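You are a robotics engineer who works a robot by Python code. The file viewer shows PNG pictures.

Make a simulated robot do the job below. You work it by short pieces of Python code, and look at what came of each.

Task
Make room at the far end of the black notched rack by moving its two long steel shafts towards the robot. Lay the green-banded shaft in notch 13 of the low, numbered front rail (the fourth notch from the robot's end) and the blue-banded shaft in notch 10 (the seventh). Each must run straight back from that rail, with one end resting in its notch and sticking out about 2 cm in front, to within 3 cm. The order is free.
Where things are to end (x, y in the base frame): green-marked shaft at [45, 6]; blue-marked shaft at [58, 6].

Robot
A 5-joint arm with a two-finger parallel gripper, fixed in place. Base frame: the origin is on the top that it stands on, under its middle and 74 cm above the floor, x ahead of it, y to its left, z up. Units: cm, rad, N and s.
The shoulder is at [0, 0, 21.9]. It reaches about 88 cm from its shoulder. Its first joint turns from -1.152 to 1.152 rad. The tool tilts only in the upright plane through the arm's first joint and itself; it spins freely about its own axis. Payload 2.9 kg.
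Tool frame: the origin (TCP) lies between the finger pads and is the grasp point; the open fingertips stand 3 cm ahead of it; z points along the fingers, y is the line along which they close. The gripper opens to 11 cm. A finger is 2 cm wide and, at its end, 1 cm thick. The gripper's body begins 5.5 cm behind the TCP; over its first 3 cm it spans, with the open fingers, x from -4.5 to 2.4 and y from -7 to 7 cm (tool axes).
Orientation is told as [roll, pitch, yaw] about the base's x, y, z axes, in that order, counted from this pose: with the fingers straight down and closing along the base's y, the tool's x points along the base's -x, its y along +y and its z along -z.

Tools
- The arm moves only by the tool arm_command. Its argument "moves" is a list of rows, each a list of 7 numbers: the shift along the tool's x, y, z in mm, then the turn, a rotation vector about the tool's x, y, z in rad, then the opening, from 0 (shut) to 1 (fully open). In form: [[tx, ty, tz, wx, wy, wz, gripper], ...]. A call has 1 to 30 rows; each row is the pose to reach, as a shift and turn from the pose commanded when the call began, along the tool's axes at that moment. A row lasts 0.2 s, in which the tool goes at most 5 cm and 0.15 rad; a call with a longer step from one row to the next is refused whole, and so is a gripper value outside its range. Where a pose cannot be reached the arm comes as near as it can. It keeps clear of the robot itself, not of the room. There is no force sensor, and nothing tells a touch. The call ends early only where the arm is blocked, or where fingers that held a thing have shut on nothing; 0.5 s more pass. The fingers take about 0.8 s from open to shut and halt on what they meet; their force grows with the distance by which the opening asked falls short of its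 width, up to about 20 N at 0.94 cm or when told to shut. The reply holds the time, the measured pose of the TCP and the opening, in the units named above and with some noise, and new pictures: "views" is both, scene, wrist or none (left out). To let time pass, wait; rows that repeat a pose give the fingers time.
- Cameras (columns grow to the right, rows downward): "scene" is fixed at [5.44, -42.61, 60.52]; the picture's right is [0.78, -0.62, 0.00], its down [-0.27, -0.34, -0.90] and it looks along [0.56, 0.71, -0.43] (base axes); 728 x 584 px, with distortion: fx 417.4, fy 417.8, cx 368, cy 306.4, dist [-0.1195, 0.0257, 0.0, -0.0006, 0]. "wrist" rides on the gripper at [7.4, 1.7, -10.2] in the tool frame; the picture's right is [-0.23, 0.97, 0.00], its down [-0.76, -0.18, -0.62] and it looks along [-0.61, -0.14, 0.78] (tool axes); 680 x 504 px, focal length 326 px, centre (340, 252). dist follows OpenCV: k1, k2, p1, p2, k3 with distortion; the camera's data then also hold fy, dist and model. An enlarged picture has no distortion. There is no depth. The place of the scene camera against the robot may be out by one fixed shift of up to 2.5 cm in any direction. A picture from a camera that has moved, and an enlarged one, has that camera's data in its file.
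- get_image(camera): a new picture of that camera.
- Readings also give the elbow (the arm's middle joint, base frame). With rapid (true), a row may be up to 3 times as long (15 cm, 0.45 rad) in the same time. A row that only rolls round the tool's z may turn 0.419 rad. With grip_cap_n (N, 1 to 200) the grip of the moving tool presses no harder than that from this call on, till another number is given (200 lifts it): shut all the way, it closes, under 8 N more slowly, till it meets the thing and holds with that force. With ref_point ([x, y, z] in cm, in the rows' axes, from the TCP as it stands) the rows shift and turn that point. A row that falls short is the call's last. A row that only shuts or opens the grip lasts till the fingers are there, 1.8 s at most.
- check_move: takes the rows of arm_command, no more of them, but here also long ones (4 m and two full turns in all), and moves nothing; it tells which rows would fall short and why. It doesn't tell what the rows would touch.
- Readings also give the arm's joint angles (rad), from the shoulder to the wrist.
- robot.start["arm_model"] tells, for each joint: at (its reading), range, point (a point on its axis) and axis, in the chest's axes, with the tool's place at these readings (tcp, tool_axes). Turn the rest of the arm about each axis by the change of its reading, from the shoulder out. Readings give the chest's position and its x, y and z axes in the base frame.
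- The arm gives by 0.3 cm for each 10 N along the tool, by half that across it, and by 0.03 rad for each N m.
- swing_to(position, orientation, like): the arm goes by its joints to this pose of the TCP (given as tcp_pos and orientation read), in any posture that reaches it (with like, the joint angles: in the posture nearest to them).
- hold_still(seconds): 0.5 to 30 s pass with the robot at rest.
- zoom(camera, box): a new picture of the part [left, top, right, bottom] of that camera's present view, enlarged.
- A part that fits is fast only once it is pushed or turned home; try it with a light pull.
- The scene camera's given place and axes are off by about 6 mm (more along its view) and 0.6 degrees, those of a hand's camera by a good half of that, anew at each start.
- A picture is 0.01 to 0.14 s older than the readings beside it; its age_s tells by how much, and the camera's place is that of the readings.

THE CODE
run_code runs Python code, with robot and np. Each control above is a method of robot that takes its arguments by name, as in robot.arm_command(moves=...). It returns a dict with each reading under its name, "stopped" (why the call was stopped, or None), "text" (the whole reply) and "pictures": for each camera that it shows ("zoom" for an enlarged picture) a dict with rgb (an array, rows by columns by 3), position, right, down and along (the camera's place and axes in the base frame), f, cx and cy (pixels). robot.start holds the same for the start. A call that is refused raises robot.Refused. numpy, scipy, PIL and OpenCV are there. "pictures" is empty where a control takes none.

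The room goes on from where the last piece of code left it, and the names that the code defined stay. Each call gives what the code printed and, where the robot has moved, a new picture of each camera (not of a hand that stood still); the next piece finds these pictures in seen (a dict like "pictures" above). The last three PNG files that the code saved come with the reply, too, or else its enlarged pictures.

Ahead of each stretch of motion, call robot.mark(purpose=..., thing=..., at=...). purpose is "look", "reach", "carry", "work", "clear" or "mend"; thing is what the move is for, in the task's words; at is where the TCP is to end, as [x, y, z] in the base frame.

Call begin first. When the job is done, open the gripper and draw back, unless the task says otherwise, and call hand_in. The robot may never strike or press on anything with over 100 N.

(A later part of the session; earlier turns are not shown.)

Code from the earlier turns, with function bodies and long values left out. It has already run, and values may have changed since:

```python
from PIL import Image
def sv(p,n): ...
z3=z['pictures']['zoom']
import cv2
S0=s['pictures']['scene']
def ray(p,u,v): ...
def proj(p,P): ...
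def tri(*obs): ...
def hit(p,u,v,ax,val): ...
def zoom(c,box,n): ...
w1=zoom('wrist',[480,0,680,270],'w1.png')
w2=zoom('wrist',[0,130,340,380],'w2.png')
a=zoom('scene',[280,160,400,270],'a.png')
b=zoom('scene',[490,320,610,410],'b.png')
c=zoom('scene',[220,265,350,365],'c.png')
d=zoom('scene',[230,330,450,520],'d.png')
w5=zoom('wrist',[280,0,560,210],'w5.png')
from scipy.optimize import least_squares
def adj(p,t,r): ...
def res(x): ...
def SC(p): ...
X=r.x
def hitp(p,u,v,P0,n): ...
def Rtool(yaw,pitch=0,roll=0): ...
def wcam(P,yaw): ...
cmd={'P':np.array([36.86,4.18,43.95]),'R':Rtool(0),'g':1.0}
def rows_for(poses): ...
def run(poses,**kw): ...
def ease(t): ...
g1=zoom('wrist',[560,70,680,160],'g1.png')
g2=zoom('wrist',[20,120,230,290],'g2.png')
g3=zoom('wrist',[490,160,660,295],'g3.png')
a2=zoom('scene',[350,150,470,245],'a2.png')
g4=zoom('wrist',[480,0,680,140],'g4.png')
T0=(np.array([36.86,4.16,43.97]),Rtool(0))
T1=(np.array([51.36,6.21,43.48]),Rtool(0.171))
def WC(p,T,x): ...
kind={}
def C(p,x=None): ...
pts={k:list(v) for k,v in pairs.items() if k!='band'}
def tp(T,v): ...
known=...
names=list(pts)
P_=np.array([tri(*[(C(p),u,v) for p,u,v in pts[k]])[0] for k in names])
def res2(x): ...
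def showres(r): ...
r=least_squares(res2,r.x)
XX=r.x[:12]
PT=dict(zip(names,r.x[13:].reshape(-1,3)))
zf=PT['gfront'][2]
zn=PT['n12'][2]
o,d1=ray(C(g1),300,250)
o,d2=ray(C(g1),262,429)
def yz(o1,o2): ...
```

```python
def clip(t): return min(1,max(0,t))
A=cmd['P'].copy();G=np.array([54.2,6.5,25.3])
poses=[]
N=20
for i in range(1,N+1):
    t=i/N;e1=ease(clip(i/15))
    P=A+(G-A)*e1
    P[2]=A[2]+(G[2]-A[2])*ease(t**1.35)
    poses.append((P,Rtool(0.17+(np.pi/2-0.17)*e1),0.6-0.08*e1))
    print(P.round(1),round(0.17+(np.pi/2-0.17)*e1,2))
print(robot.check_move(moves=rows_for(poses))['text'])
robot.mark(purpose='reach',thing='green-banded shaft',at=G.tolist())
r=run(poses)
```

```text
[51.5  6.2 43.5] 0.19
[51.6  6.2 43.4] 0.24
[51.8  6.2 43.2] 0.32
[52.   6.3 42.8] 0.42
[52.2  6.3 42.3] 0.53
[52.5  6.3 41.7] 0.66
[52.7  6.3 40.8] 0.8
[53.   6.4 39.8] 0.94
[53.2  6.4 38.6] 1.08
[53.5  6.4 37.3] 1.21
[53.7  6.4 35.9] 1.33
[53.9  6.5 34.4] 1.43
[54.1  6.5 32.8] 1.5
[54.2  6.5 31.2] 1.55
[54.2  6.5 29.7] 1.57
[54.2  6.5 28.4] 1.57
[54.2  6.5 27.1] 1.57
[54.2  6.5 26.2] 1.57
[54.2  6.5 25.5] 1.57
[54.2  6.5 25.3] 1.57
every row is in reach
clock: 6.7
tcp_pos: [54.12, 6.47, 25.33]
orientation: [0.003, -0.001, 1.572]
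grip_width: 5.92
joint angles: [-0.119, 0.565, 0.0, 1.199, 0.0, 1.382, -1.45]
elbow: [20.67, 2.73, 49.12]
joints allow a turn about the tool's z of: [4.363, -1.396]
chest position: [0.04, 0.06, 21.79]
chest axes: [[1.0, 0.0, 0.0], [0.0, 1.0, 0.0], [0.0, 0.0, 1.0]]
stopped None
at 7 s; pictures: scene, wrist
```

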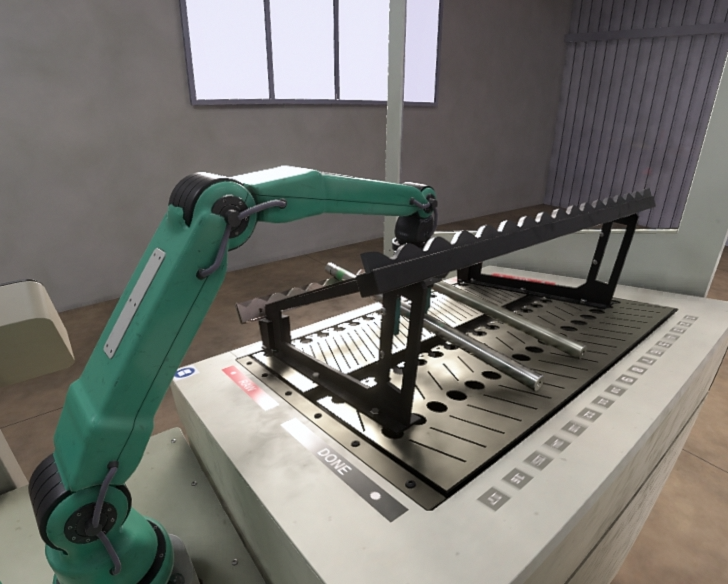

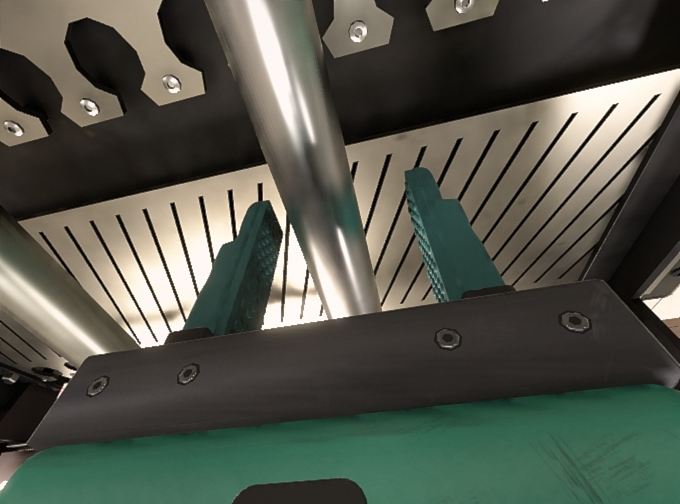

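```python
W2=seen['wrist'];T2=(np.array([54.15,6.48,25.32]),Rtool(1.571));kind[id(W2)]=T2
for (u1,u2,v) in[(205,312,2),(329,381,314)]:
    o,d1=ray(C(W2),u1,v);o,d2=ray(C(W2),u2,v)
    a1=np.arctan2(d1[0],-d1[2]);a2_=np.arctan2(d2[0],-d2[2]);D=1.25/np.sin(abs(a1-a2_)/2);m=(a1+a2_)/2
    print(o[0]+D*np.sin(m),o[2]-D*np.cos(m))
```

```text
54.58232163980884 25.07179322143283
54.71979504196648 24.260925867882012
at 7 s; pictures: none, as the robot has not moved
```

```python
h1=zoom('wrist',[200,130,470,335],'h1.png');kind[id(h1)]=T2
print({k:v for k,v in h1.items() if k!='rgb'})
im=h1['rgb'].copy()
def cyl(im,cam,A,B,rad=1.25,col=(255,0,0)):
    A=np.array(A,float);B=np.array(B,float);ax=(B-A)/np.linalg.norm(B-A)
    v=cam['position']-A;v-=ax*(v@ax);D=np.linalg.norm(v);v/=D;n=np.cross(ax,v)
    for sg in(-1,1):
        off=rad*(v*rad/D+sg*n*np.sqrt(1-(rad/D)**2))
        for t in np.linspace(0,1,110):
            P=A+(B-A)*t+off
            if (P-cam['position'])@cam['along']>1:
                u=proj(cam,P)[0]
                if abs(u).max()<5000: cv2.circle(im,(int(round(u[0])),int(round(u[1]))),1,col,-1)
cyl(im,C(h1),PT['grear'],PT['gfront'])
for sx in(-1,1):
  for sy in(-1,1):
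    for zz in (3,0,-3):
      u=proj(C(h1),tp(T2,[sx,sy*2.93,zz]))[0];cv2.circle(im,(int(u[0]),int(u[1])),2,(255,255,0),-1)
Image.fromarray(im).save('h1.png')
```

```text
{'position': array([52.61, -0.93, 35.41]), 'right': array([-0.9742,  0.2261,  0.0028]), 'down': array([0.1787, 0.7625, 0.6218]), 'along': array([ 0.1384,  0.6062, -0.7832]), 'f': 801.0, 'cx': 352.3, 'cy': 299.9, 'age_s': 0.037}
at 7 s; pictures: h1.png
```

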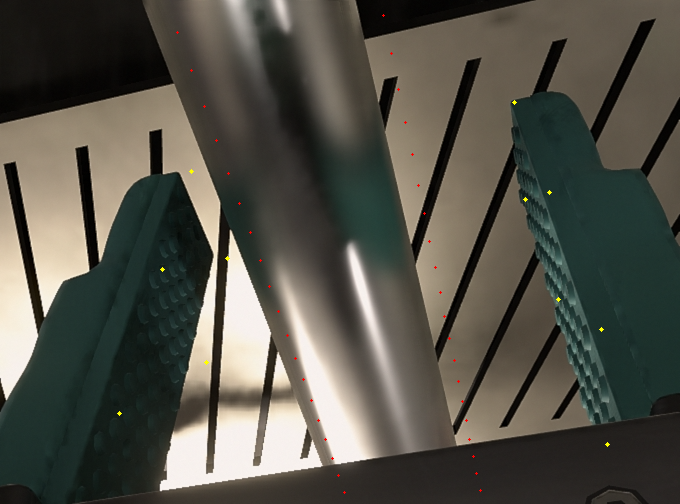

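```python
G=np.array([54.42,6.5,25.3]);RY=Rtool(np.pi/2)
robot.mark(purpose='reach',thing='green-banded shaft',at=G.tolist())
r=run([(G,RY,0.0)]*4)
if 2.0<r['grip_width']<2.9:
    robot.mark(purpose='carry',thing='green-banded shaft',at=[45.6,6.3,25.4])
    r=run([(G+[0,0,3.8*ease(t)],RY,0.0) for t in np.linspace(0,1,7)[1:]])
    k1=zoom('scene',[230,220,440,370],'k1.png')
    k2=zoom('scene',[440,290,610,420],'k2.png')
```

```text
clock: 7.6
tcp_pos: [54.23, 6.55, 25.27]
orientation: [0.003, -0.001, 1.572]
grip_width: 2.5
joint angles: [-0.119, 0.571, 0.0, 1.19, 0.0, 1.384, -1.45]
elbow: [20.63, 2.66, 48.92]
joints allow a turn about the tool's z of: [4.363, -1.396]
chest position: [0.04, 0.06, 21.79]
chest axes: [[1.0, 0.0, 0.0], [0.0, 1.0, 0.0], [0.0, 0.0, 1.0]]
stopped None
clock: 9.3
tcp_pos: [54.41, 6.67, 29.26]
orientation: [0.001, -0.001, 1.572]
grip_width: 2.6
joint angles: [-0.119, 0.567, 0.0, 1.079, 0.0, 1.497, -1.45]
elbow: [20.48, 2.62, 49.21]
joints allow a turn about the tool's z of: [4.363, -1.396]
chest position: [0.04, 0.06, 21.79]
chest axes: [[1.0, 0.0, 0.0], [0.0, 1.0, 0.0], [0.0, 0.0, 1.0]]
stopped None
at 10 s; pictures: scene, wrist, k1.png, k2.png
```

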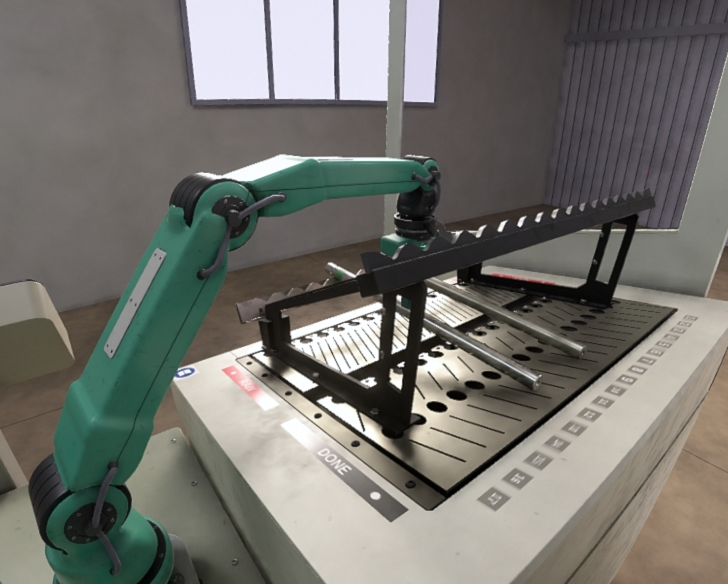

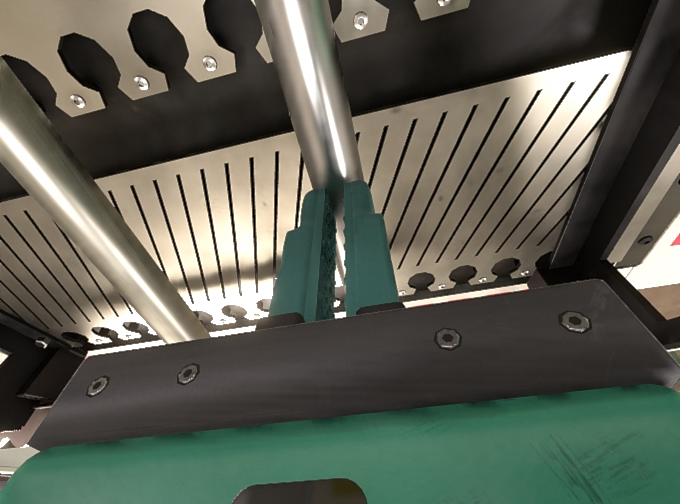

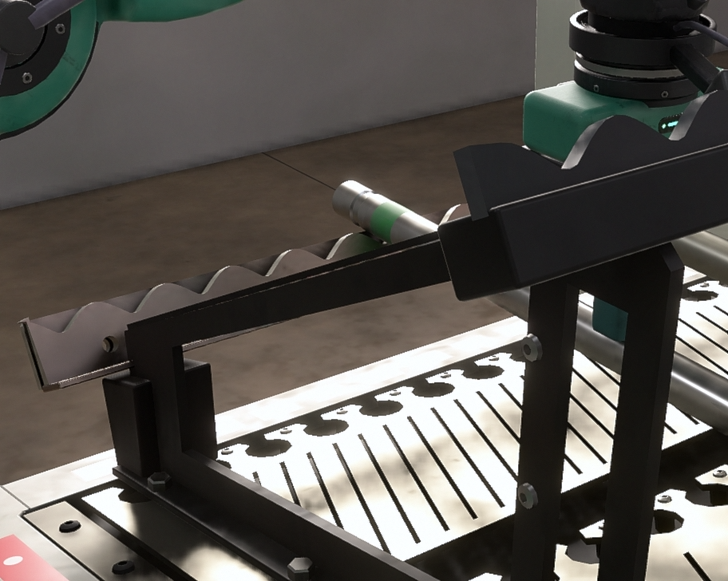

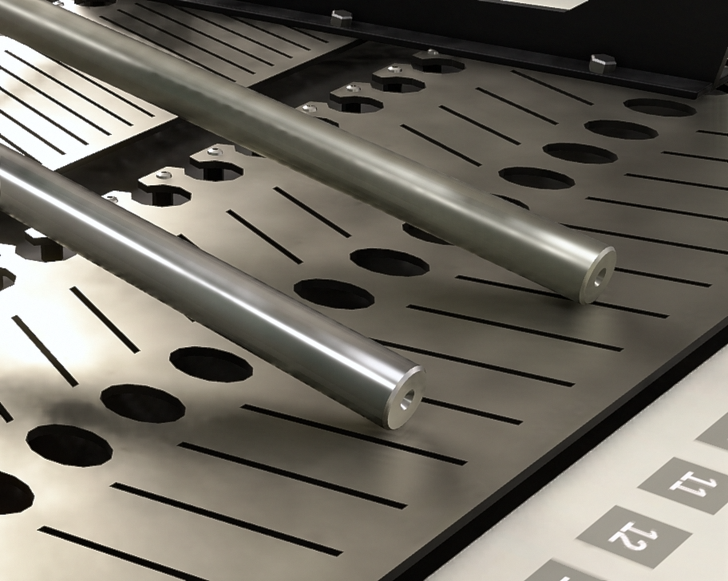

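```python
for i in range(3):
    r=robot.get_image(camera='wrist');print(r['text'][:200])
W3=r['pictures']['wrist']
h2=zoom('wrist',[230,130,450,335],'h2.png')
b2=zoom('scene',[490,320,610,410],'b2.png')
z32=zoom('scene',[310,230,440,330],'z32.png')
```

```text
taken
taken
taken
at 10 s; pictures: h2.png, b2.png, z32.png
```

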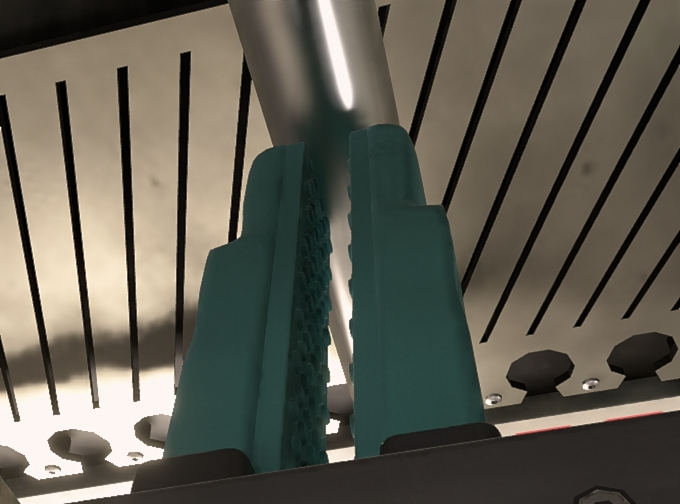

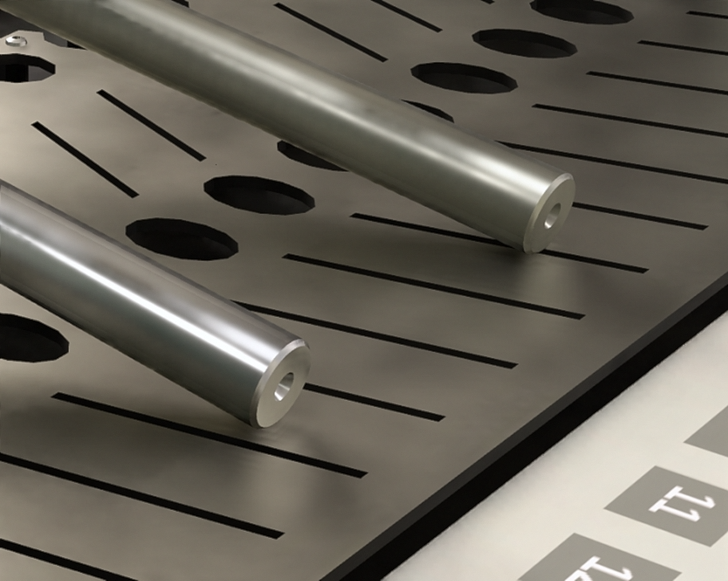

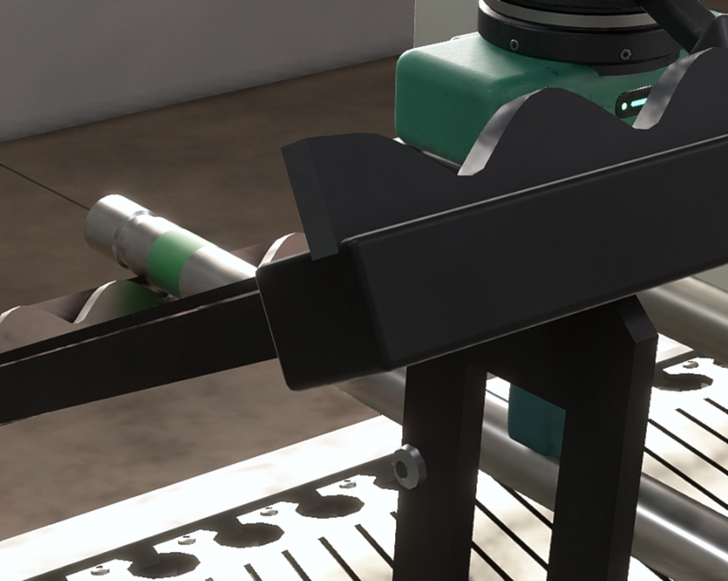

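```python
GF=np.array([54.36,23.0,25.2])
robot.mark(purpose='mend',thing='green-banded shaft',at=GF.tolist())
A=cmd['P'].copy()
poses=[(A,RY,0.45)]+[(A+(GF-A)*ease(t),RY,0.45) for t in np.linspace(0,1,9)[1:]]+[(GF,RY,0.0)]
r=run(poses)
if 2.0<r['grip_width']<2.9:
    robot.mark(purpose='carry',thing='green-banded shaft',at=[46.8,22.4,25.2])
    r=run([(GF+[0,0,2.7*ease(t)],RY,0.0) for t in np.linspace(0,1,7)[1:]],views='both')
    Wa=r['pictures']['wrist'];sv(Wa,'wa.png')
    k1=zoom('scene',[310,230,440,330],'k1.png')
```

```text
clock: 13.0
tcp_pos: [54.23, 23.07, 25.31]
orientation: [-0.001, -0.001, 1.574]
grip_width: 2.48
joint angles: [-0.401, 0.728, 0.0, 0.93, 0.0, 1.482, -1.171]
elbow: [22.93, 9.89, 45.55]
joints allow a turn about the tool's z of: [4.189, -1.745]
chest position: [0.04, 0.06, 21.79]
chest axes: [[1.0, 0.0, 0.0], [0.0, 1.0, 0.0], [0.0, 0.0, 1.0]]
stopped None
clock: 14.6
tcp_pos: [54.39, 23.12, 27.58]
orientation: [-0.001, -0.001, 1.574]
grip_width: 2.48
joint angles: [-0.4, 0.735, 0.0, 0.848, 0.0, 1.557, -1.173]
elbow: [23.17, 9.69, 45.04]
joints allow a turn about the tool's z of: [4.189, -1.745]
chest position: [0.04, 0.06, 21.79]
chest axes: [[1.0, 0.0, -0.0002], [0.0, 1.0, -0.0001], [0.0002, 0.0001, 1.0]]
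stopped None
at 15 s; pictures: scene, wrist, wa.png, k1.png
```

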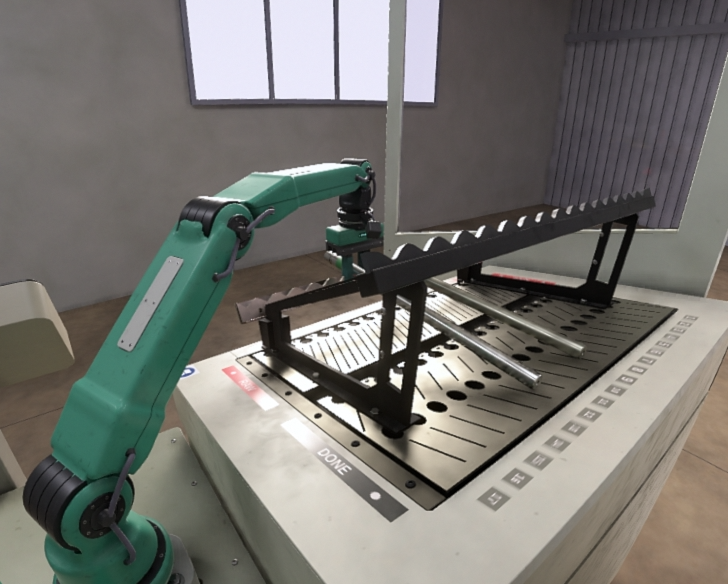

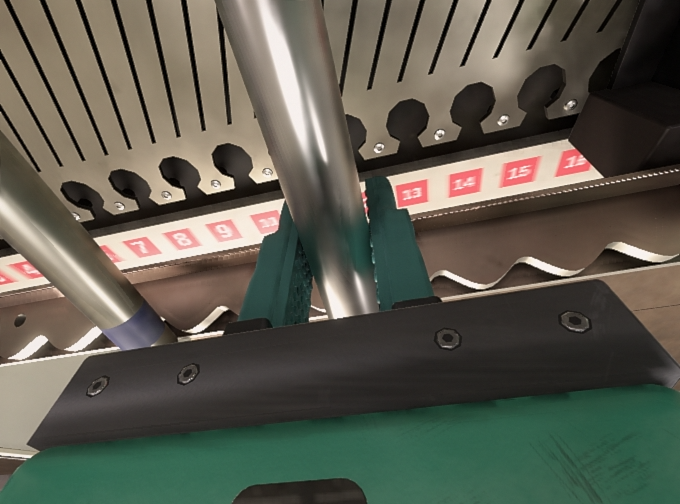

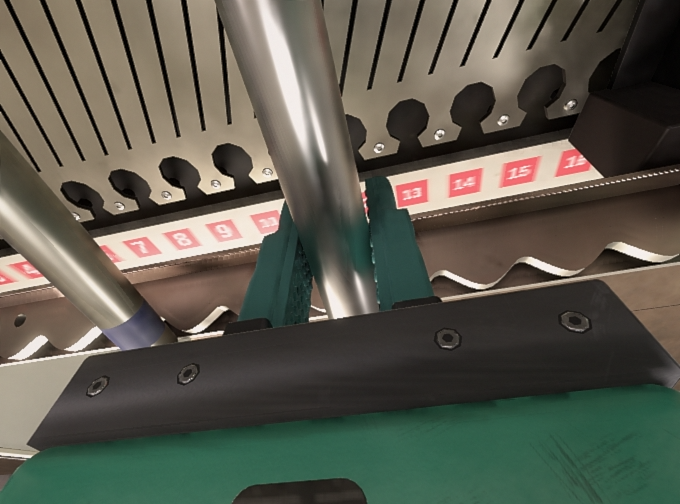

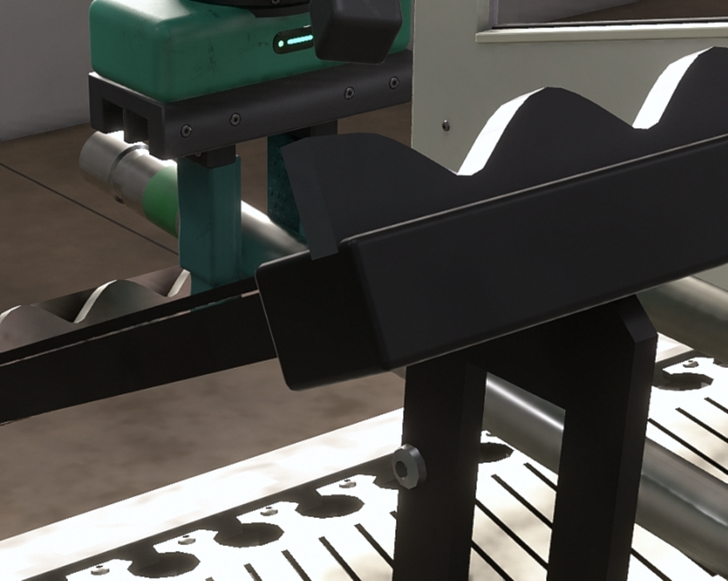

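```python
Ta=(np.array([54.36,23.08,27.58]),Rtool(1.574));kind[id(Wa)]=Ta
nn=[hit(C(Wa),u,v,2,24.0) for u,v in[(478,283),(572,273),(668,260)]];print(nn)
assert abs(nn[0][0]-45.6)<0.7
piv=np.array([54.05,-19.85]);ang0=-np.arctan2(GF[0]-piv[0],GF[1]-piv[1]);ang1=np.arctan2(piv[0]-45.6,29.1-piv[1]);L=np.linalg.norm(GF[:2]-piv)
poses=[]
for i in range(1,14):
    e=ease(clip(i/9));an=ang0+(ang1-ang0)*e
    xy=piv+(L+0.5*e)*np.array([-np.sin(an),np.cos(an)])
    poses.append((np.r_[xy,27.9-2.75*ease(clip((i-7)/6))],Rtool(np.pi/2+ang1*e),0.0))
robot.mark(purpose='carry',thing='green-banded shaft',at=poses[-1][0].tolist())
r=run(poses)
k1=zoom('scene',[220,235,380,365],'k1.png')
k2=zoom('scene',[490,320,610,410],'k2.png')
```

```text
[array([48.18, 30.14, 24.  ]), array([43.09, 30.54, 24.  ]), array([38.23, 30.7 , 24.  ])]
Traceback (most recent call last):
  File "code21", line 4, in <module>
    assert abs(nn[0][0]-45.6)<0.7
           ^^^^^^^^^^^^^^^^^^^^^^
AssertionError
at 15 s; pictures: none, as the robot has not moved
```

```python
m1=zoom('wrist',[380,130,680,330],'m1.png');kind[id(m1)]=Ta
print([hit(C(Wa),u,v,2,24.0) for u,v in[(441,270),(524,257),(611,243),(220,306)]])
print([hit(C(Wa),u,v,2,14.6) for u,v in[(413,194),(464,183),(519,172)]])
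k1b=zoom('scene',[310,230,440,330],'k1.png')
```

```text
[array([50.21, 28.64, 24.  ]), array([45.84, 28.71, 24.  ]), array([41.56, 28.74, 24.  ]), array([63.43, 28.57, 24.  ])]
[array([50.14, 29.08, 14.6 ]), array([46.23, 29.02, 14.6 ]), array([42.21, 29.02, 14.6 ])]
at 15 s; pictures: m1.png, k1.png
```

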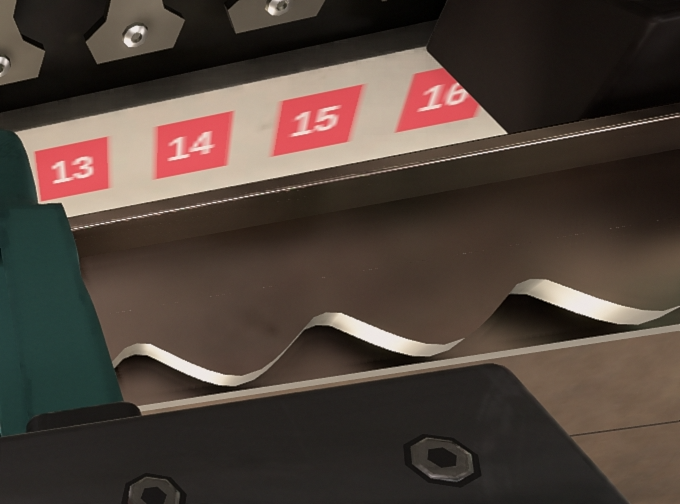

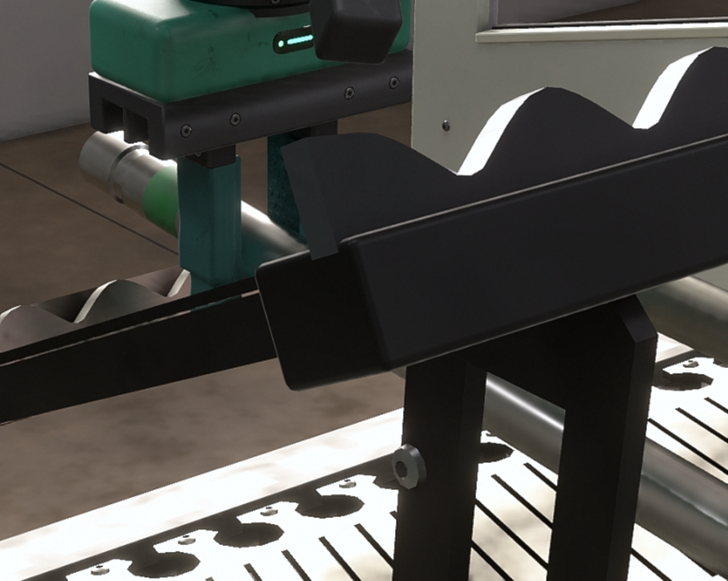

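```python
piv=np.array([54.05,-19.85]);ang0=-np.arctan2(GF[0]-piv[0],GF[1]-piv[1]);ang1=np.arctan2(piv[0]-45.6,29.1-piv[1]);L=np.linalg.norm(GF[:2]-piv)
poses=[]
for i in range(1,14):
    e=ease(clip(i/9));an=ang0+(ang1-ang0)*e
    xy=piv+(L+0.5*e)*np.array([-np.sin(an),np.cos(an)])
    poses.append((np.r_[xy,27.9-2.7*ease(clip((i-7)/6))],Rtool(np.pi/2+ang1*e),0.0))
robot.mark(purpose='carry',thing='green-banded shaft',at=poses[-1][0].tolist())
print(poses[-1][0],ang1)
r=run(poses)
k1=zoom('scene',[220,235,380,365],'k1.png')
k2=zoom('scene',[490,320,610,410],'k2.png')
```

```text
[46.67557736 22.86928853 25.2       ] 0.17094043790556607
clock: 17.4
tcp_pos: [46.62, 23.03, 25.36]
orientation: [-0.002, 0.0, 1.743]
grip_width: 2.5
joint angles: [-0.459, 0.478, 0.0, 1.335, 0.0, 1.326, -1.285]
elbow: [16.43, 7.94, 50.65]
joints allow a turn about the tool's z of: [4.189, -1.571]
chest position: [0.04, 0.06, 21.79]
chest axes: [[1.0, 0.0, -0.0001], [0.0, 1.0, -0.0001], [0.0001, 0.0001, 1.0]]
stopped None
at 17 s; pictures: scene, wrist, k1.png, k2.png
```

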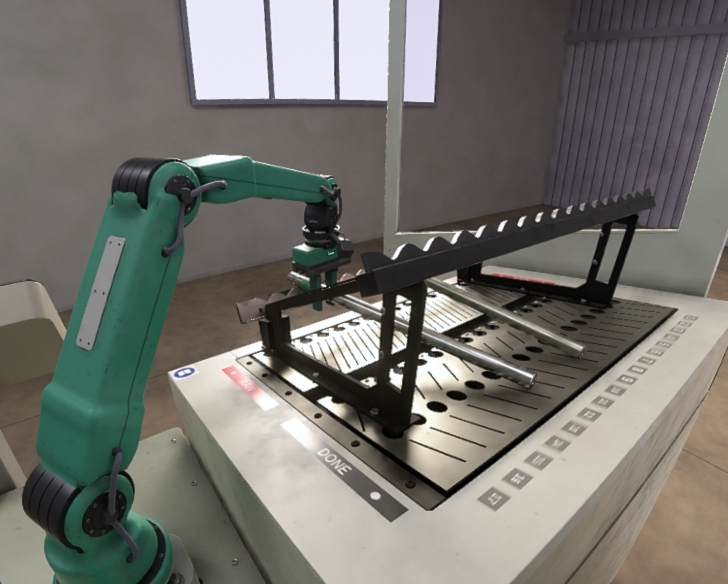

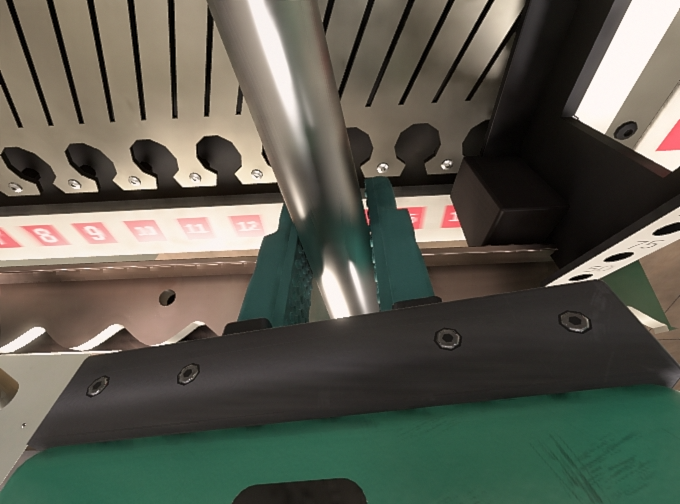

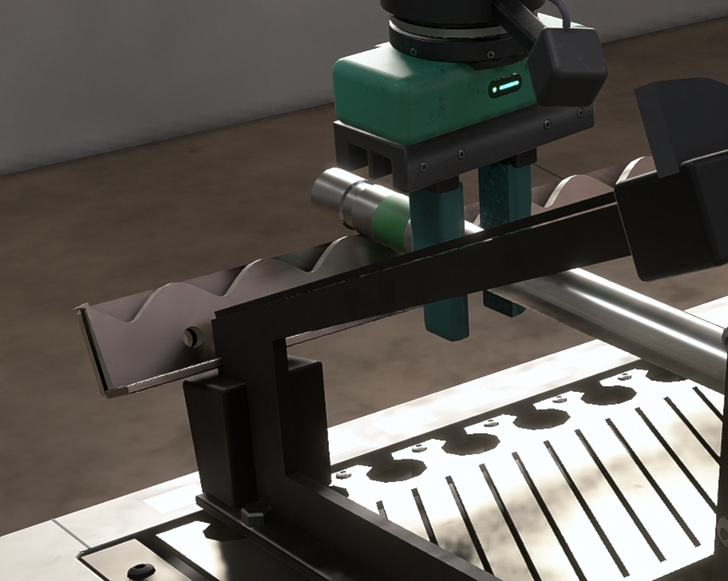

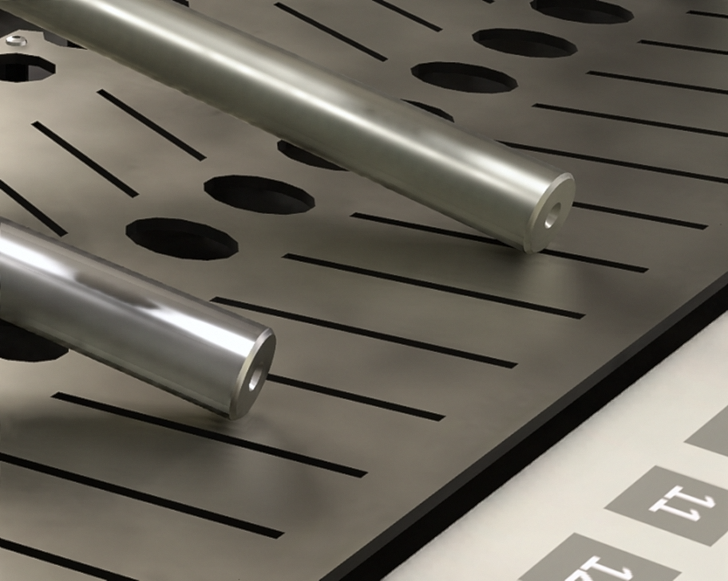

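```python
def plate_c(p,u,v): return hitp(C(p),u,v,[54.19,-19.97,24.89],[0.008,0.176,1])
gr=plate_c(k2,256,376);print('rear',gr)
nrm=np.cross([-7.4,1.7,0],[0,0,1])
for u,v in[(251,141),(264,128),(266,158),(263,123),(275,119),(290,119)]:
    print(hitp(C(S0),u,v,T0[0],nrm)-T0[0])
for xx in(30.0,30.6):
  print([hit(C(z3),u,v,0,xx).tolist() for u,v in[(281,147),(257,268),(341,241),(386,369),(290,390)]])
print('front',hit(C(k1),323,190,2,25.87))
```

```text
rear [ 54.07 -19.07  24.73]
[-9.52  2.19 11.66]
[-7.94  1.82 13.02]
[-7.98  1.83  9.65]
[-8.01  1.84 13.57]
[-6.62  1.52 13.97]
[-4.88  1.12 13.93]
[[30.0, -10.88, 46.0], [30.0, -10.15, 43.52], [30.0, -12.56, 44.78], [30.0, -13.81, 42.84], [30.0, -11.12, 41.46]]
[[30.6, -10.08, 45.66], [30.6, -9.33, 43.11], [30.6, -11.81, 44.4], [30.6, -13.09, 42.42], [30.6, -10.33, 41.0]]
front [44.59 33.31 25.87]
at 17 s; pictures: none, as the robot has not moved
```

```python
an=0.175;GR=np.array([50.87,-0.5,24.8]);RR=Rtool(np.pi/2+an)
robot.mark(purpose='reach',thing='green-banded shaft',at=GR.tolist())
A=cmd['P'].copy()
poses=[(A,cmd['R'],0.42)]+[(A+(GR-A)*ease(t),RR,0.42) for t in np.linspace(0,1,11)[1:]]+[(GR,RR,0.0)]
r=run(poses)
if 2.0<r['grip_width']<2.9:
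    robot.mark(purpose='carry',thing='green-banded shaft',at=[45.6,-1.3,24.8])
    r=run([(GR+[0,0,1.1*ease(t)],RR,0.0) for t in np.linspace(0,1,4)[1:]])
k1=zoom('scene',[220,235,380,365],'k1.png')
k2=zoom('scene',[490,320,610,410],'k2.png')
```

```text
clock: 21.2
tcp_pos: [50.92, -0.67, 24.74]
orientation: [-0.004, 0.0, 1.745]
grip_width: 2.5
joint angles: [0.012, 0.447, 0.0, 1.398, 0.0, 1.297, -1.758]
elbow: [17.24, -0.06, 51.43]
joints allow a turn about the tool's z of: [4.712, -1.222]
chest position: [0.04, 0.06, 21.79]
chest axes: [[1.0, 0.0, 0.0], [0.0, 1.0, 0.0], [0.0, 0.0, 1.0]]
stopped None
clock: 22.4
tcp_pos: [50.89, -0.58, 25.42]
orientation: [0.002, 0.0, 1.748]
grip_width: 2.5
joint angles: [0.01, 0.445, 0.0, 1.384, 0.0, 1.314, -1.759]
elbow: [17.13, 0.19, 51.43]
joints allow a turn about the tool's z of: [4.712, -1.222]
chest position: [0.04, 0.06, 21.79]
chest axes: [[1.0, 0.0, -0.0002], [0.0, 1.0, 0.0], [0.0002, 0.0, 1.0]]
stopped None
at 22 s; pictures: scene, wrist, k1.png, k2.png
```

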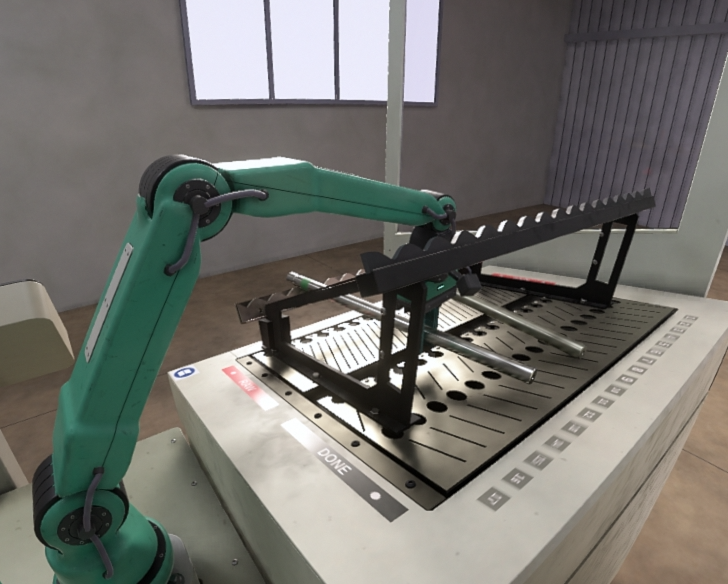

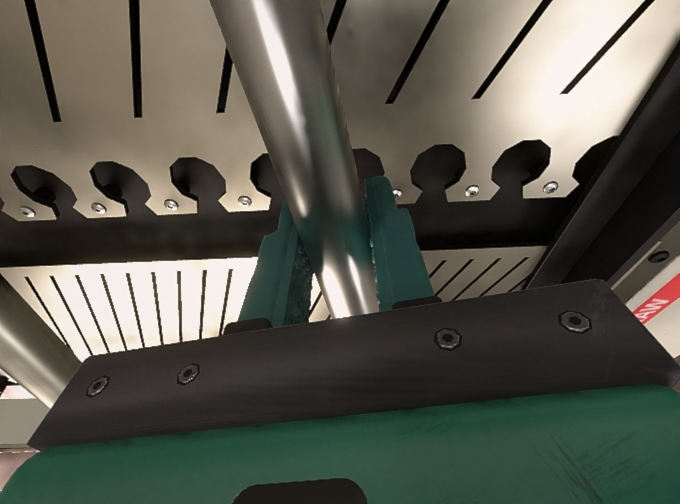

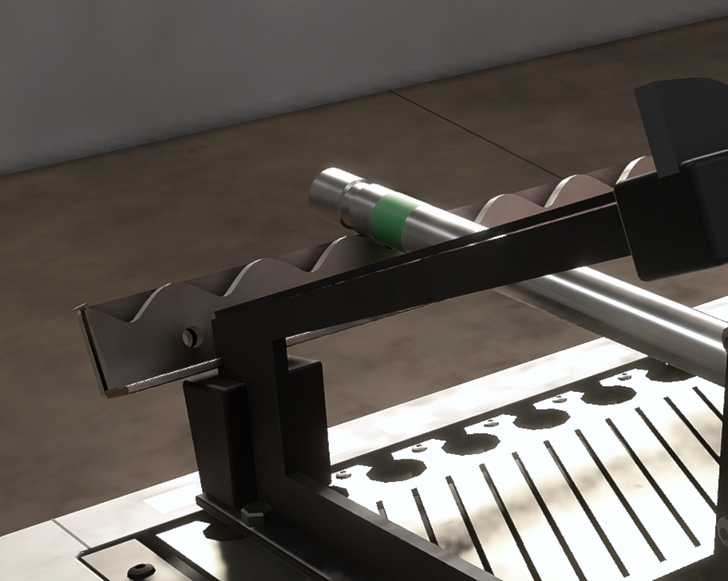

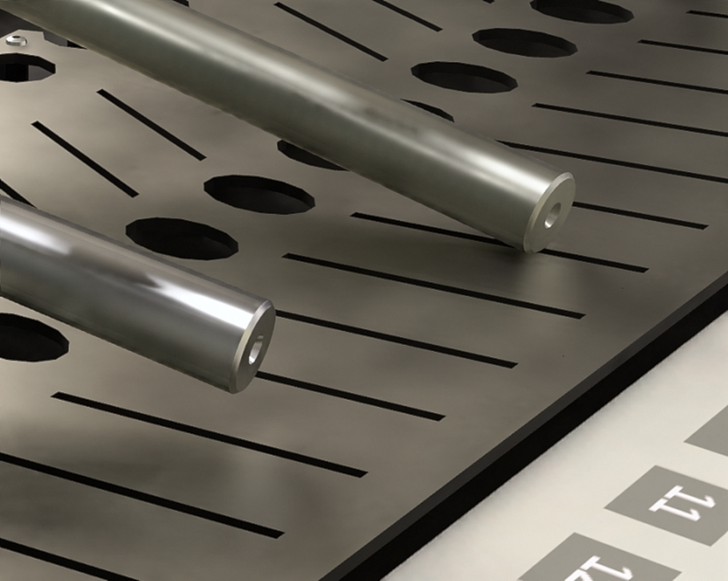

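```python
piv=np.array([45.6,29.1]);a0=np.arctan2(GR[0]-piv[0],piv[1]-GR[1]);L=np.linalg.norm(GR[:2]-piv)
poses=[]
for i in range(1,13):
    e=ease(clip(i/10));an=a0*(1-e)
    xy=piv+(L+0.25*e)*np.array([np.sin(an),-np.cos(an)])
    poses.append((np.r_[xy,25.9-1.0*ease(clip((i-8)/4))],Rtool(np.pi/2+0.175*(1-e)),0.0))
robot.mark(purpose='carry',thing='green-banded shaft',at=poses[-1][0].tolist())
print(poses[-1][0],a0)
r=run(poses)
k1=zoom('scene',[220,235,380,365],'k1.png')
k2=zoom('scene',[430,350,550,445],'k2.png')
```

```text
[45.6        -1.21547688 24.9       ] 0.17619432650075464
clock: 24.9
tcp_pos: [45.55, -1.23, 25.06]
orientation: [0.002, -0.001, 1.574]
grip_width: 2.5
joint angles: [0.028, 0.291, 0.0, 1.616, 0.0, 1.236, -1.602]
elbow: [12.83, -0.39, 53.42]
joints allow a turn about the tool's z of: [4.538, -1.396]
chest position: [0.04, 0.06, 21.79]
chest axes: [[1.0, 0.0, -0.0001], [0.0, 1.0, 0.0], [0.0001, 0.0, 1.0]]
stopped None
at 25 s; pictures: scene, wrist, k1.png, k2.png
```

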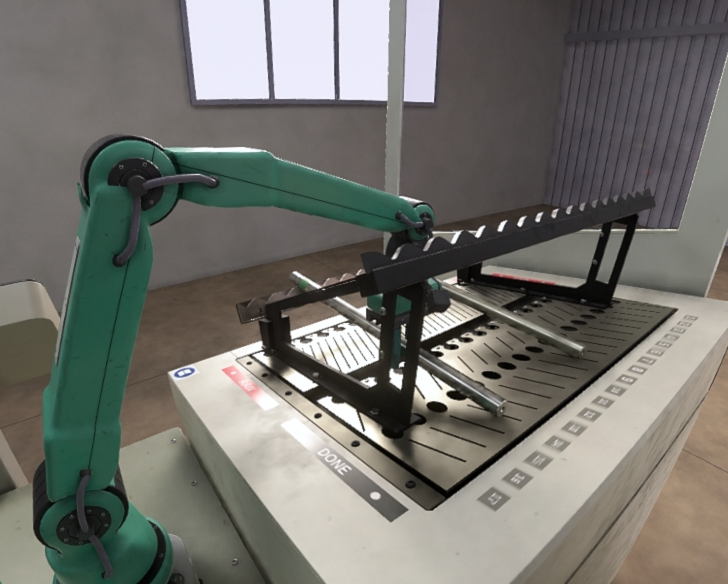

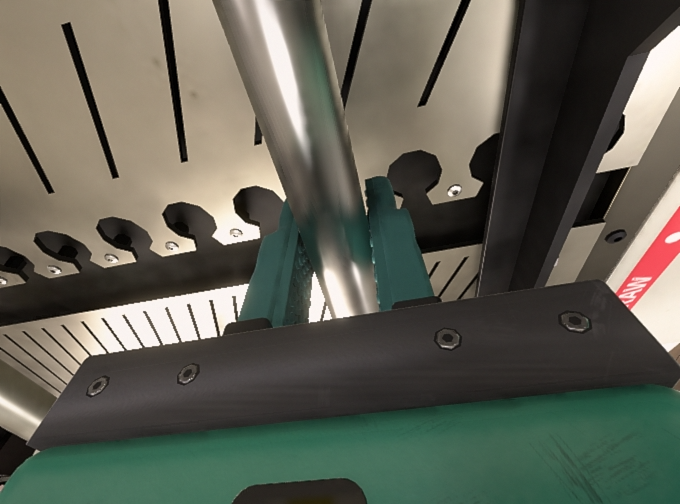

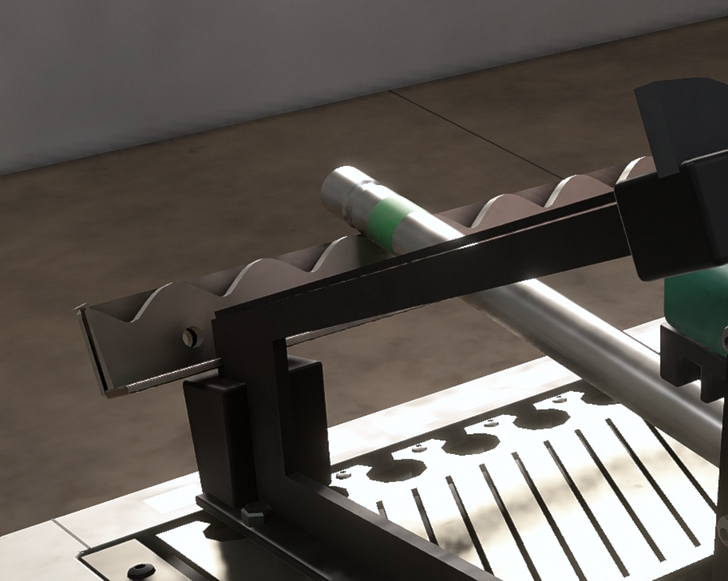

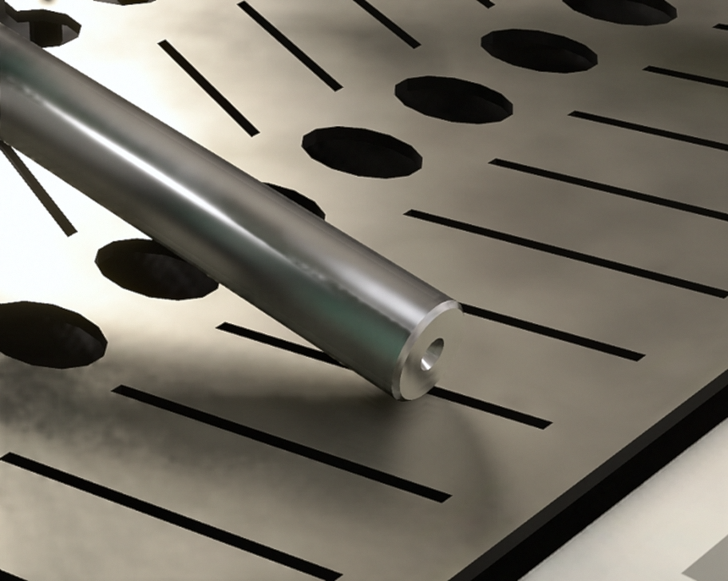

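```python
print('rear',plate_c(k2,432,354),'front',hit(C(k1),334,188,2,25.87))
def Rg(P,th,an,slope=0.018):
    ph=np.arctan2(P[1]-0.03,P[0]-0.02)
    z=np.array([np.sin(th)*np.cos(ph),np.sin(th)*np.sin(ph),-np.cos(th)])
    sd=np.array([-np.sin(an),np.cos(an),slope]);y=np.cross(sd,z);y/=np.linalg.norm(y)
    return np.c_[np.cross(y,z),y,z]
from math import comb
def bez(cp,N):
    cp=np.array(cp,float);n=len(cp)-1;t=np.linspace(0,1,400)
    Q=sum(comb(n,i)*((1-t)**(n-i)*t**i)[:,None]*cp[i] for i in range(n+1))
    sl=np.r_[0,np.cumsum(np.linalg.norm(np.diff(Q,axis=0),axis=1))];sl/=sl[-1]
    us=[ease(k/N) for k in range(1,N+1)]
    return [(np.array([np.interp(u,sl,Q[:,j]) for j in range(3)]),u) for u in us]
def clear(poses,shafts):
    for P,R,g in poses:
        F=np.array([[x,sy*(g*5.5+w),z] for x in(-1,1) for sy in(-1,1) for w in(0,1.2) for z in np.linspace(-5,3,17)])@R.T+P
        ds=[]
        for A_,B_ in shafts:
            A_=np.array(A_);ax=np.array(B_)-A_;ax/=np.linalg.norm(ax);ds.append(np.linalg.norm(np.cross(F-A_,ax),axis=1).min()-1.25)
        Cm=np.array([[9.5,2.2,-11.7],[8,1.8,-13.6],[6.6,1.5,-14]])@R.T+P
        dr=min(np.hypot(Cm[:,1]-y,Cm[:,2]-z).min() for y,z in[(-10.7,41.2),(-9.7,43.3),(-10.4,45.8)])
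        print(P.round(1),np.round(ds,1),round(dr,1))
TH=0.47;BF=np.array([67.62,23.05,25.25]);RB=Rg(BF,TH,0)
A=cmd['P'].copy()
path=bez([A,A+[-0.3,7,9],A+[2,13,11],BF-RB[:,2]*11+[-1,-2,0],BF-RB[:,2]*9,BF],16)
poses=[(A,cmd['R'],0.55)]+[(P,Rg(P,TH*ease(clip((u-0.15)/0.7)),0),0.55) for P,u in path]
GRN=([45.5,-20,24.9],[45.6,33,25.87]);BLU=([67.3,-20,24.8],[67.5,33,25.87])
clear(poses,[GRN,BLU])
print(robot.check_move(moves=rows_for(poses+[(BF+[0,0,3],Rg(BF,TH,0,0.08),0)]))['text'])
```

```text
rear [ 45.42 -20.02  24.97] front [45.14 33.25 25.87]
[45.6 -1.2 24.9] [ 1.7 16.3] 3.1
[45.6 -0.9 25.3] [ 1.7 16.3] 2.9
[45.6 -0.1 26.3] [ 1.7 16.3] 2.9
[45.7  1.3 27.8] [ 1.7 16.2] 3.0
[46.   3.1 29.6] [ 1.6 16. ] 3.9
[46.8  5.5 31.4] [ 2.2 15.3] 5.7
[48.5  8.2 32.9] [ 3.  14.1] 8.4
[50.8 11.  33.8] [ 3.8 12.2] 11.0
[53.5 13.7 34.2] [ 5.3 10.1] 13.3
[56.5 16.1 34.1] [7.7 7.9] 15.3
[59.4 18.3 33.5] [10.3  6. ] 17.2
[62.2 20.1 32.3] [12.4  4. ] 19.0
[64.3 21.5 30.5] [13.5  2.3] 20.6
[65.9 22.3 28.5] [14.1  1.6] 21.9
[66.8 22.8 26.8] [14.5  1.7] 22.9
[67.4 23.  25.7] [14.8  1.7] 23.6
[67.6 23.  25.2] [14.9  1.7] 23.8
every row is in reach
at 25 s; pictures: scene, wrist
```

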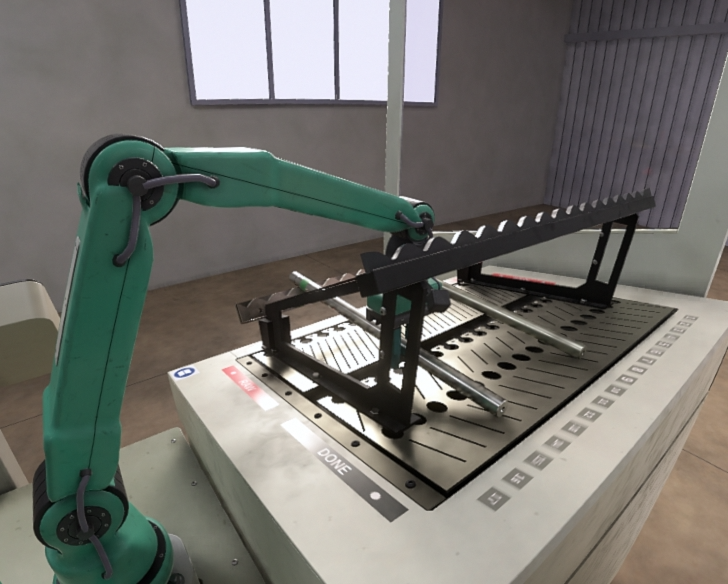

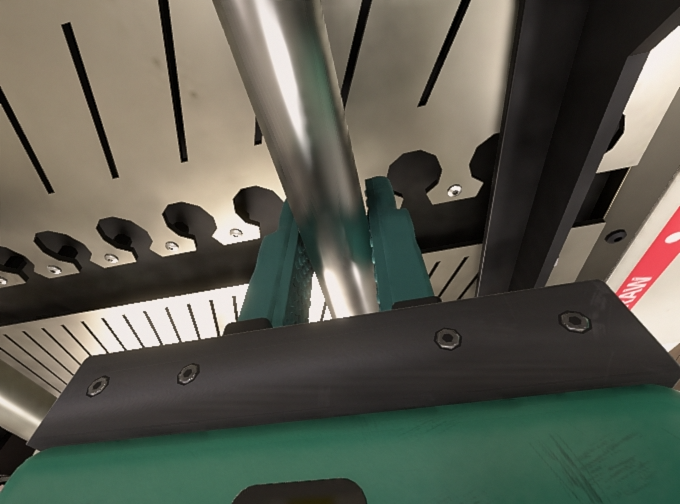

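```python
print('lip',yz((C(m1),300,181),(C(c),200,311)),yz((C(g4),330,200),(C(c),200,311)))
print((np.array([[x,sy*4.2,3] for x in(-1,1) for sy in(-1,1)])@RB.T+BF).round(1))
```

```text
lip [46.28 25.62 22.88] [49.38 25.77 22.8 ]
[[72.6 24.4 24.5]
 [65.1 24.5 20.9]
 [72.7 22.5 24.3]
 [65.2 22.5 20.6]]
at 25 s; pictures: none, as the robot has not moved
```

```python
BF=np.array([67.62,21.8,25.25]);RB=Rg(BF,TH,0)
A=cmd['P'].copy()
robot.mark(purpose='clear',thing='green-banded shaft',at=A.tolist())
r=run([(A,cmd['R'],0.55)])
path=bez([A,A+[-0.3,7,9],A+[2,13,11],BF-RB[:,2]*11+[-1,-2,0],BF-RB[:,2]*9,BF],17)
poses=[(P,Rg(P,TH*ease(clip((u-0.15)/0.7)),0),0.55) for P,u in path]
robot.mark(purpose='reach',thing='blue-banded shaft',at=BF.tolist())
r=run(poses)
Tb=(np.array(r['tcp_pos']),Rtool(r['orientation'][2],r['orientation'][1],r['orientation'][0]))
h1=zoom('wrist',[200,130,470,335],'h1.png');kind[id(h1)]=Tb
im=h1['rgb'].copy();cyl(im,C(h1),[67.25,-20,24.8],[67.45,33.2,25.87])
Image.fromarray(im).save('h1.png')
```

```text
clock: 25.7
tcp_pos: [45.57, -1.2, 24.95]
orientation: [0.0, -0.001, 1.574]
grip_width: 6.08
joint angles: [0.028, 0.291, 0.0, 1.618, 0.0, 1.23, -1.602]
elbow: [12.83, -0.39, 53.42]
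joints allow a turn about the tool's z of: [4.538, -1.396]
chest position: [0.04, 0.06, 21.79]
chest axes: [[1.0, 0.0, 0.0], [0.0, 1.0, 0.0], [0.0, 0.0, 1.0]]
stopped None
clock: 29.5
tcp_pos: [67.48, 21.8, 25.23]
orientation: [-0.454, -0.128, 1.625]
grip_width: 6.08
joint angles: [-0.312, 0.864, 0.0, 0.752, 0.0, 1.054, -1.283]
elbow: [26.59, 8.24, 41.76]
joints allow a turn about the tool's z of: [4.189, -1.571]
chest position: [0.04, 0.06, 21.79]
chest axes: [[1.0, 0.0, 0.0], [0.0, 1.0, 0.0], [0.0, 0.0, 1.0]]
stopped None
at 30 s; pictures: scene, wrist, h1.png
```

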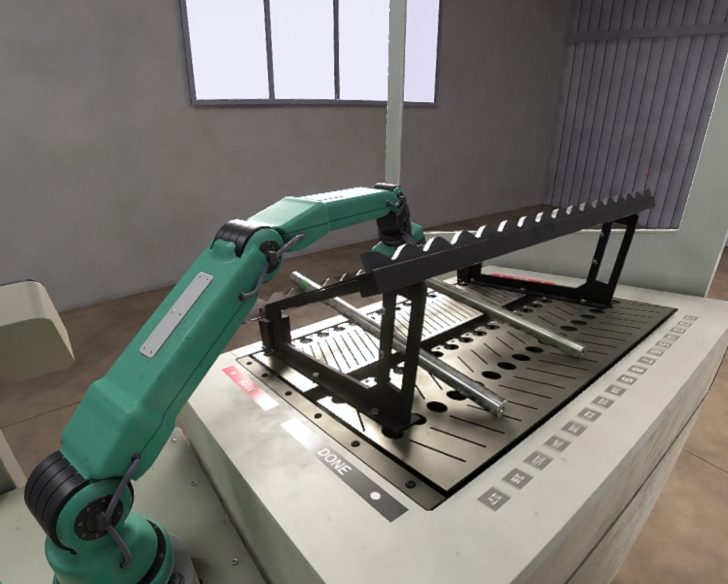

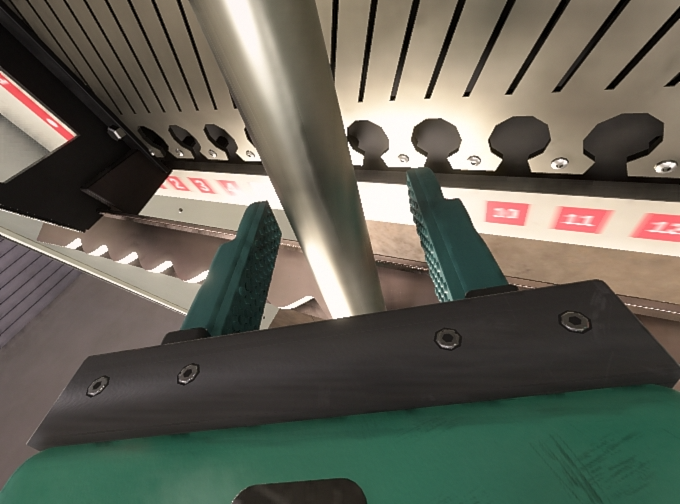

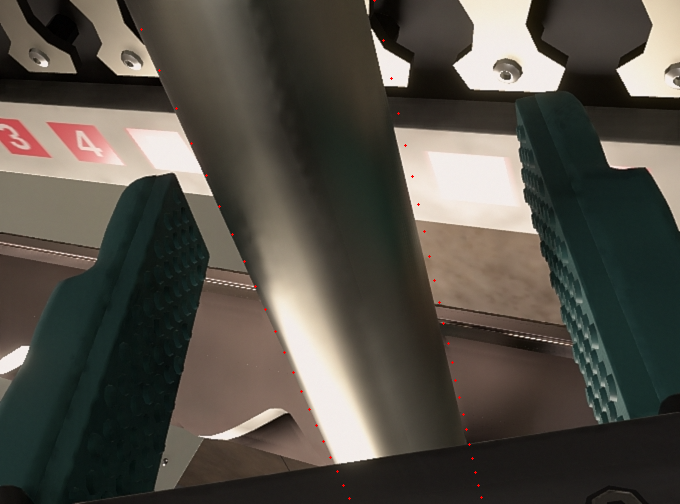

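```python
r=run([(BF,RB,0.0)])
if 2.0<r['grip_width']<2.9:
    robot.mark(purpose='carry',thing='blue-banded shaft',at=[60.2,21.7,25.25])
    r=run([(BF+[0,-0.1*ease(t),2.8*ease(t)],Rg(BF,TH,0,0.018+0.06*ease(t)),0.0) for t in np.linspace(0,1,7)[1:]])
k1=zoom('scene',[310,220,470,340],'k1.png')
k2=zoom('scene',[490,320,610,410],'k2.png')
```

```text
clock: 30.3
tcp_pos: [67.52, 21.79, 25.23]
orientation: [-0.454, -0.128, 1.625]
grip_width: 2.48
joint angles: [-0.312, 0.864, 0.0, 0.752, 0.0, 1.052, -1.283]
elbow: [26.59, 8.24, 41.76]
joints allow a turn about the tool's z of: [4.189, -1.571]
chest position: [0.04, 0.06, 21.79]
chest axes: [[1.0, 0.0, 0.0], [0.0, 1.0, 0.0], [0.0, 0.0, 1.0]]
stopped None
clock: 32.1
tcp_pos: [67.65, 21.89, 28.0]
orientation: [-0.448, -0.141, 1.599]
grip_width: 2.48
joint angles: [-0.312, 0.885, 0.0, 0.632, 0.0, 1.155, -1.253]
elbow: [26.81, 8.55, 41.11]
joints allow a turn about the tool's z of: [4.189, -1.745]
chest position: [0.04, 0.06, 21.79]
chest axes: [[1.0, 0.0, -0.0002], [0.0, 1.0, -0.0001], [0.0002, 0.0001, 1.0]]
stopped None
at 32 s; pictures: scene, wrist, k1.png, k2.png
```

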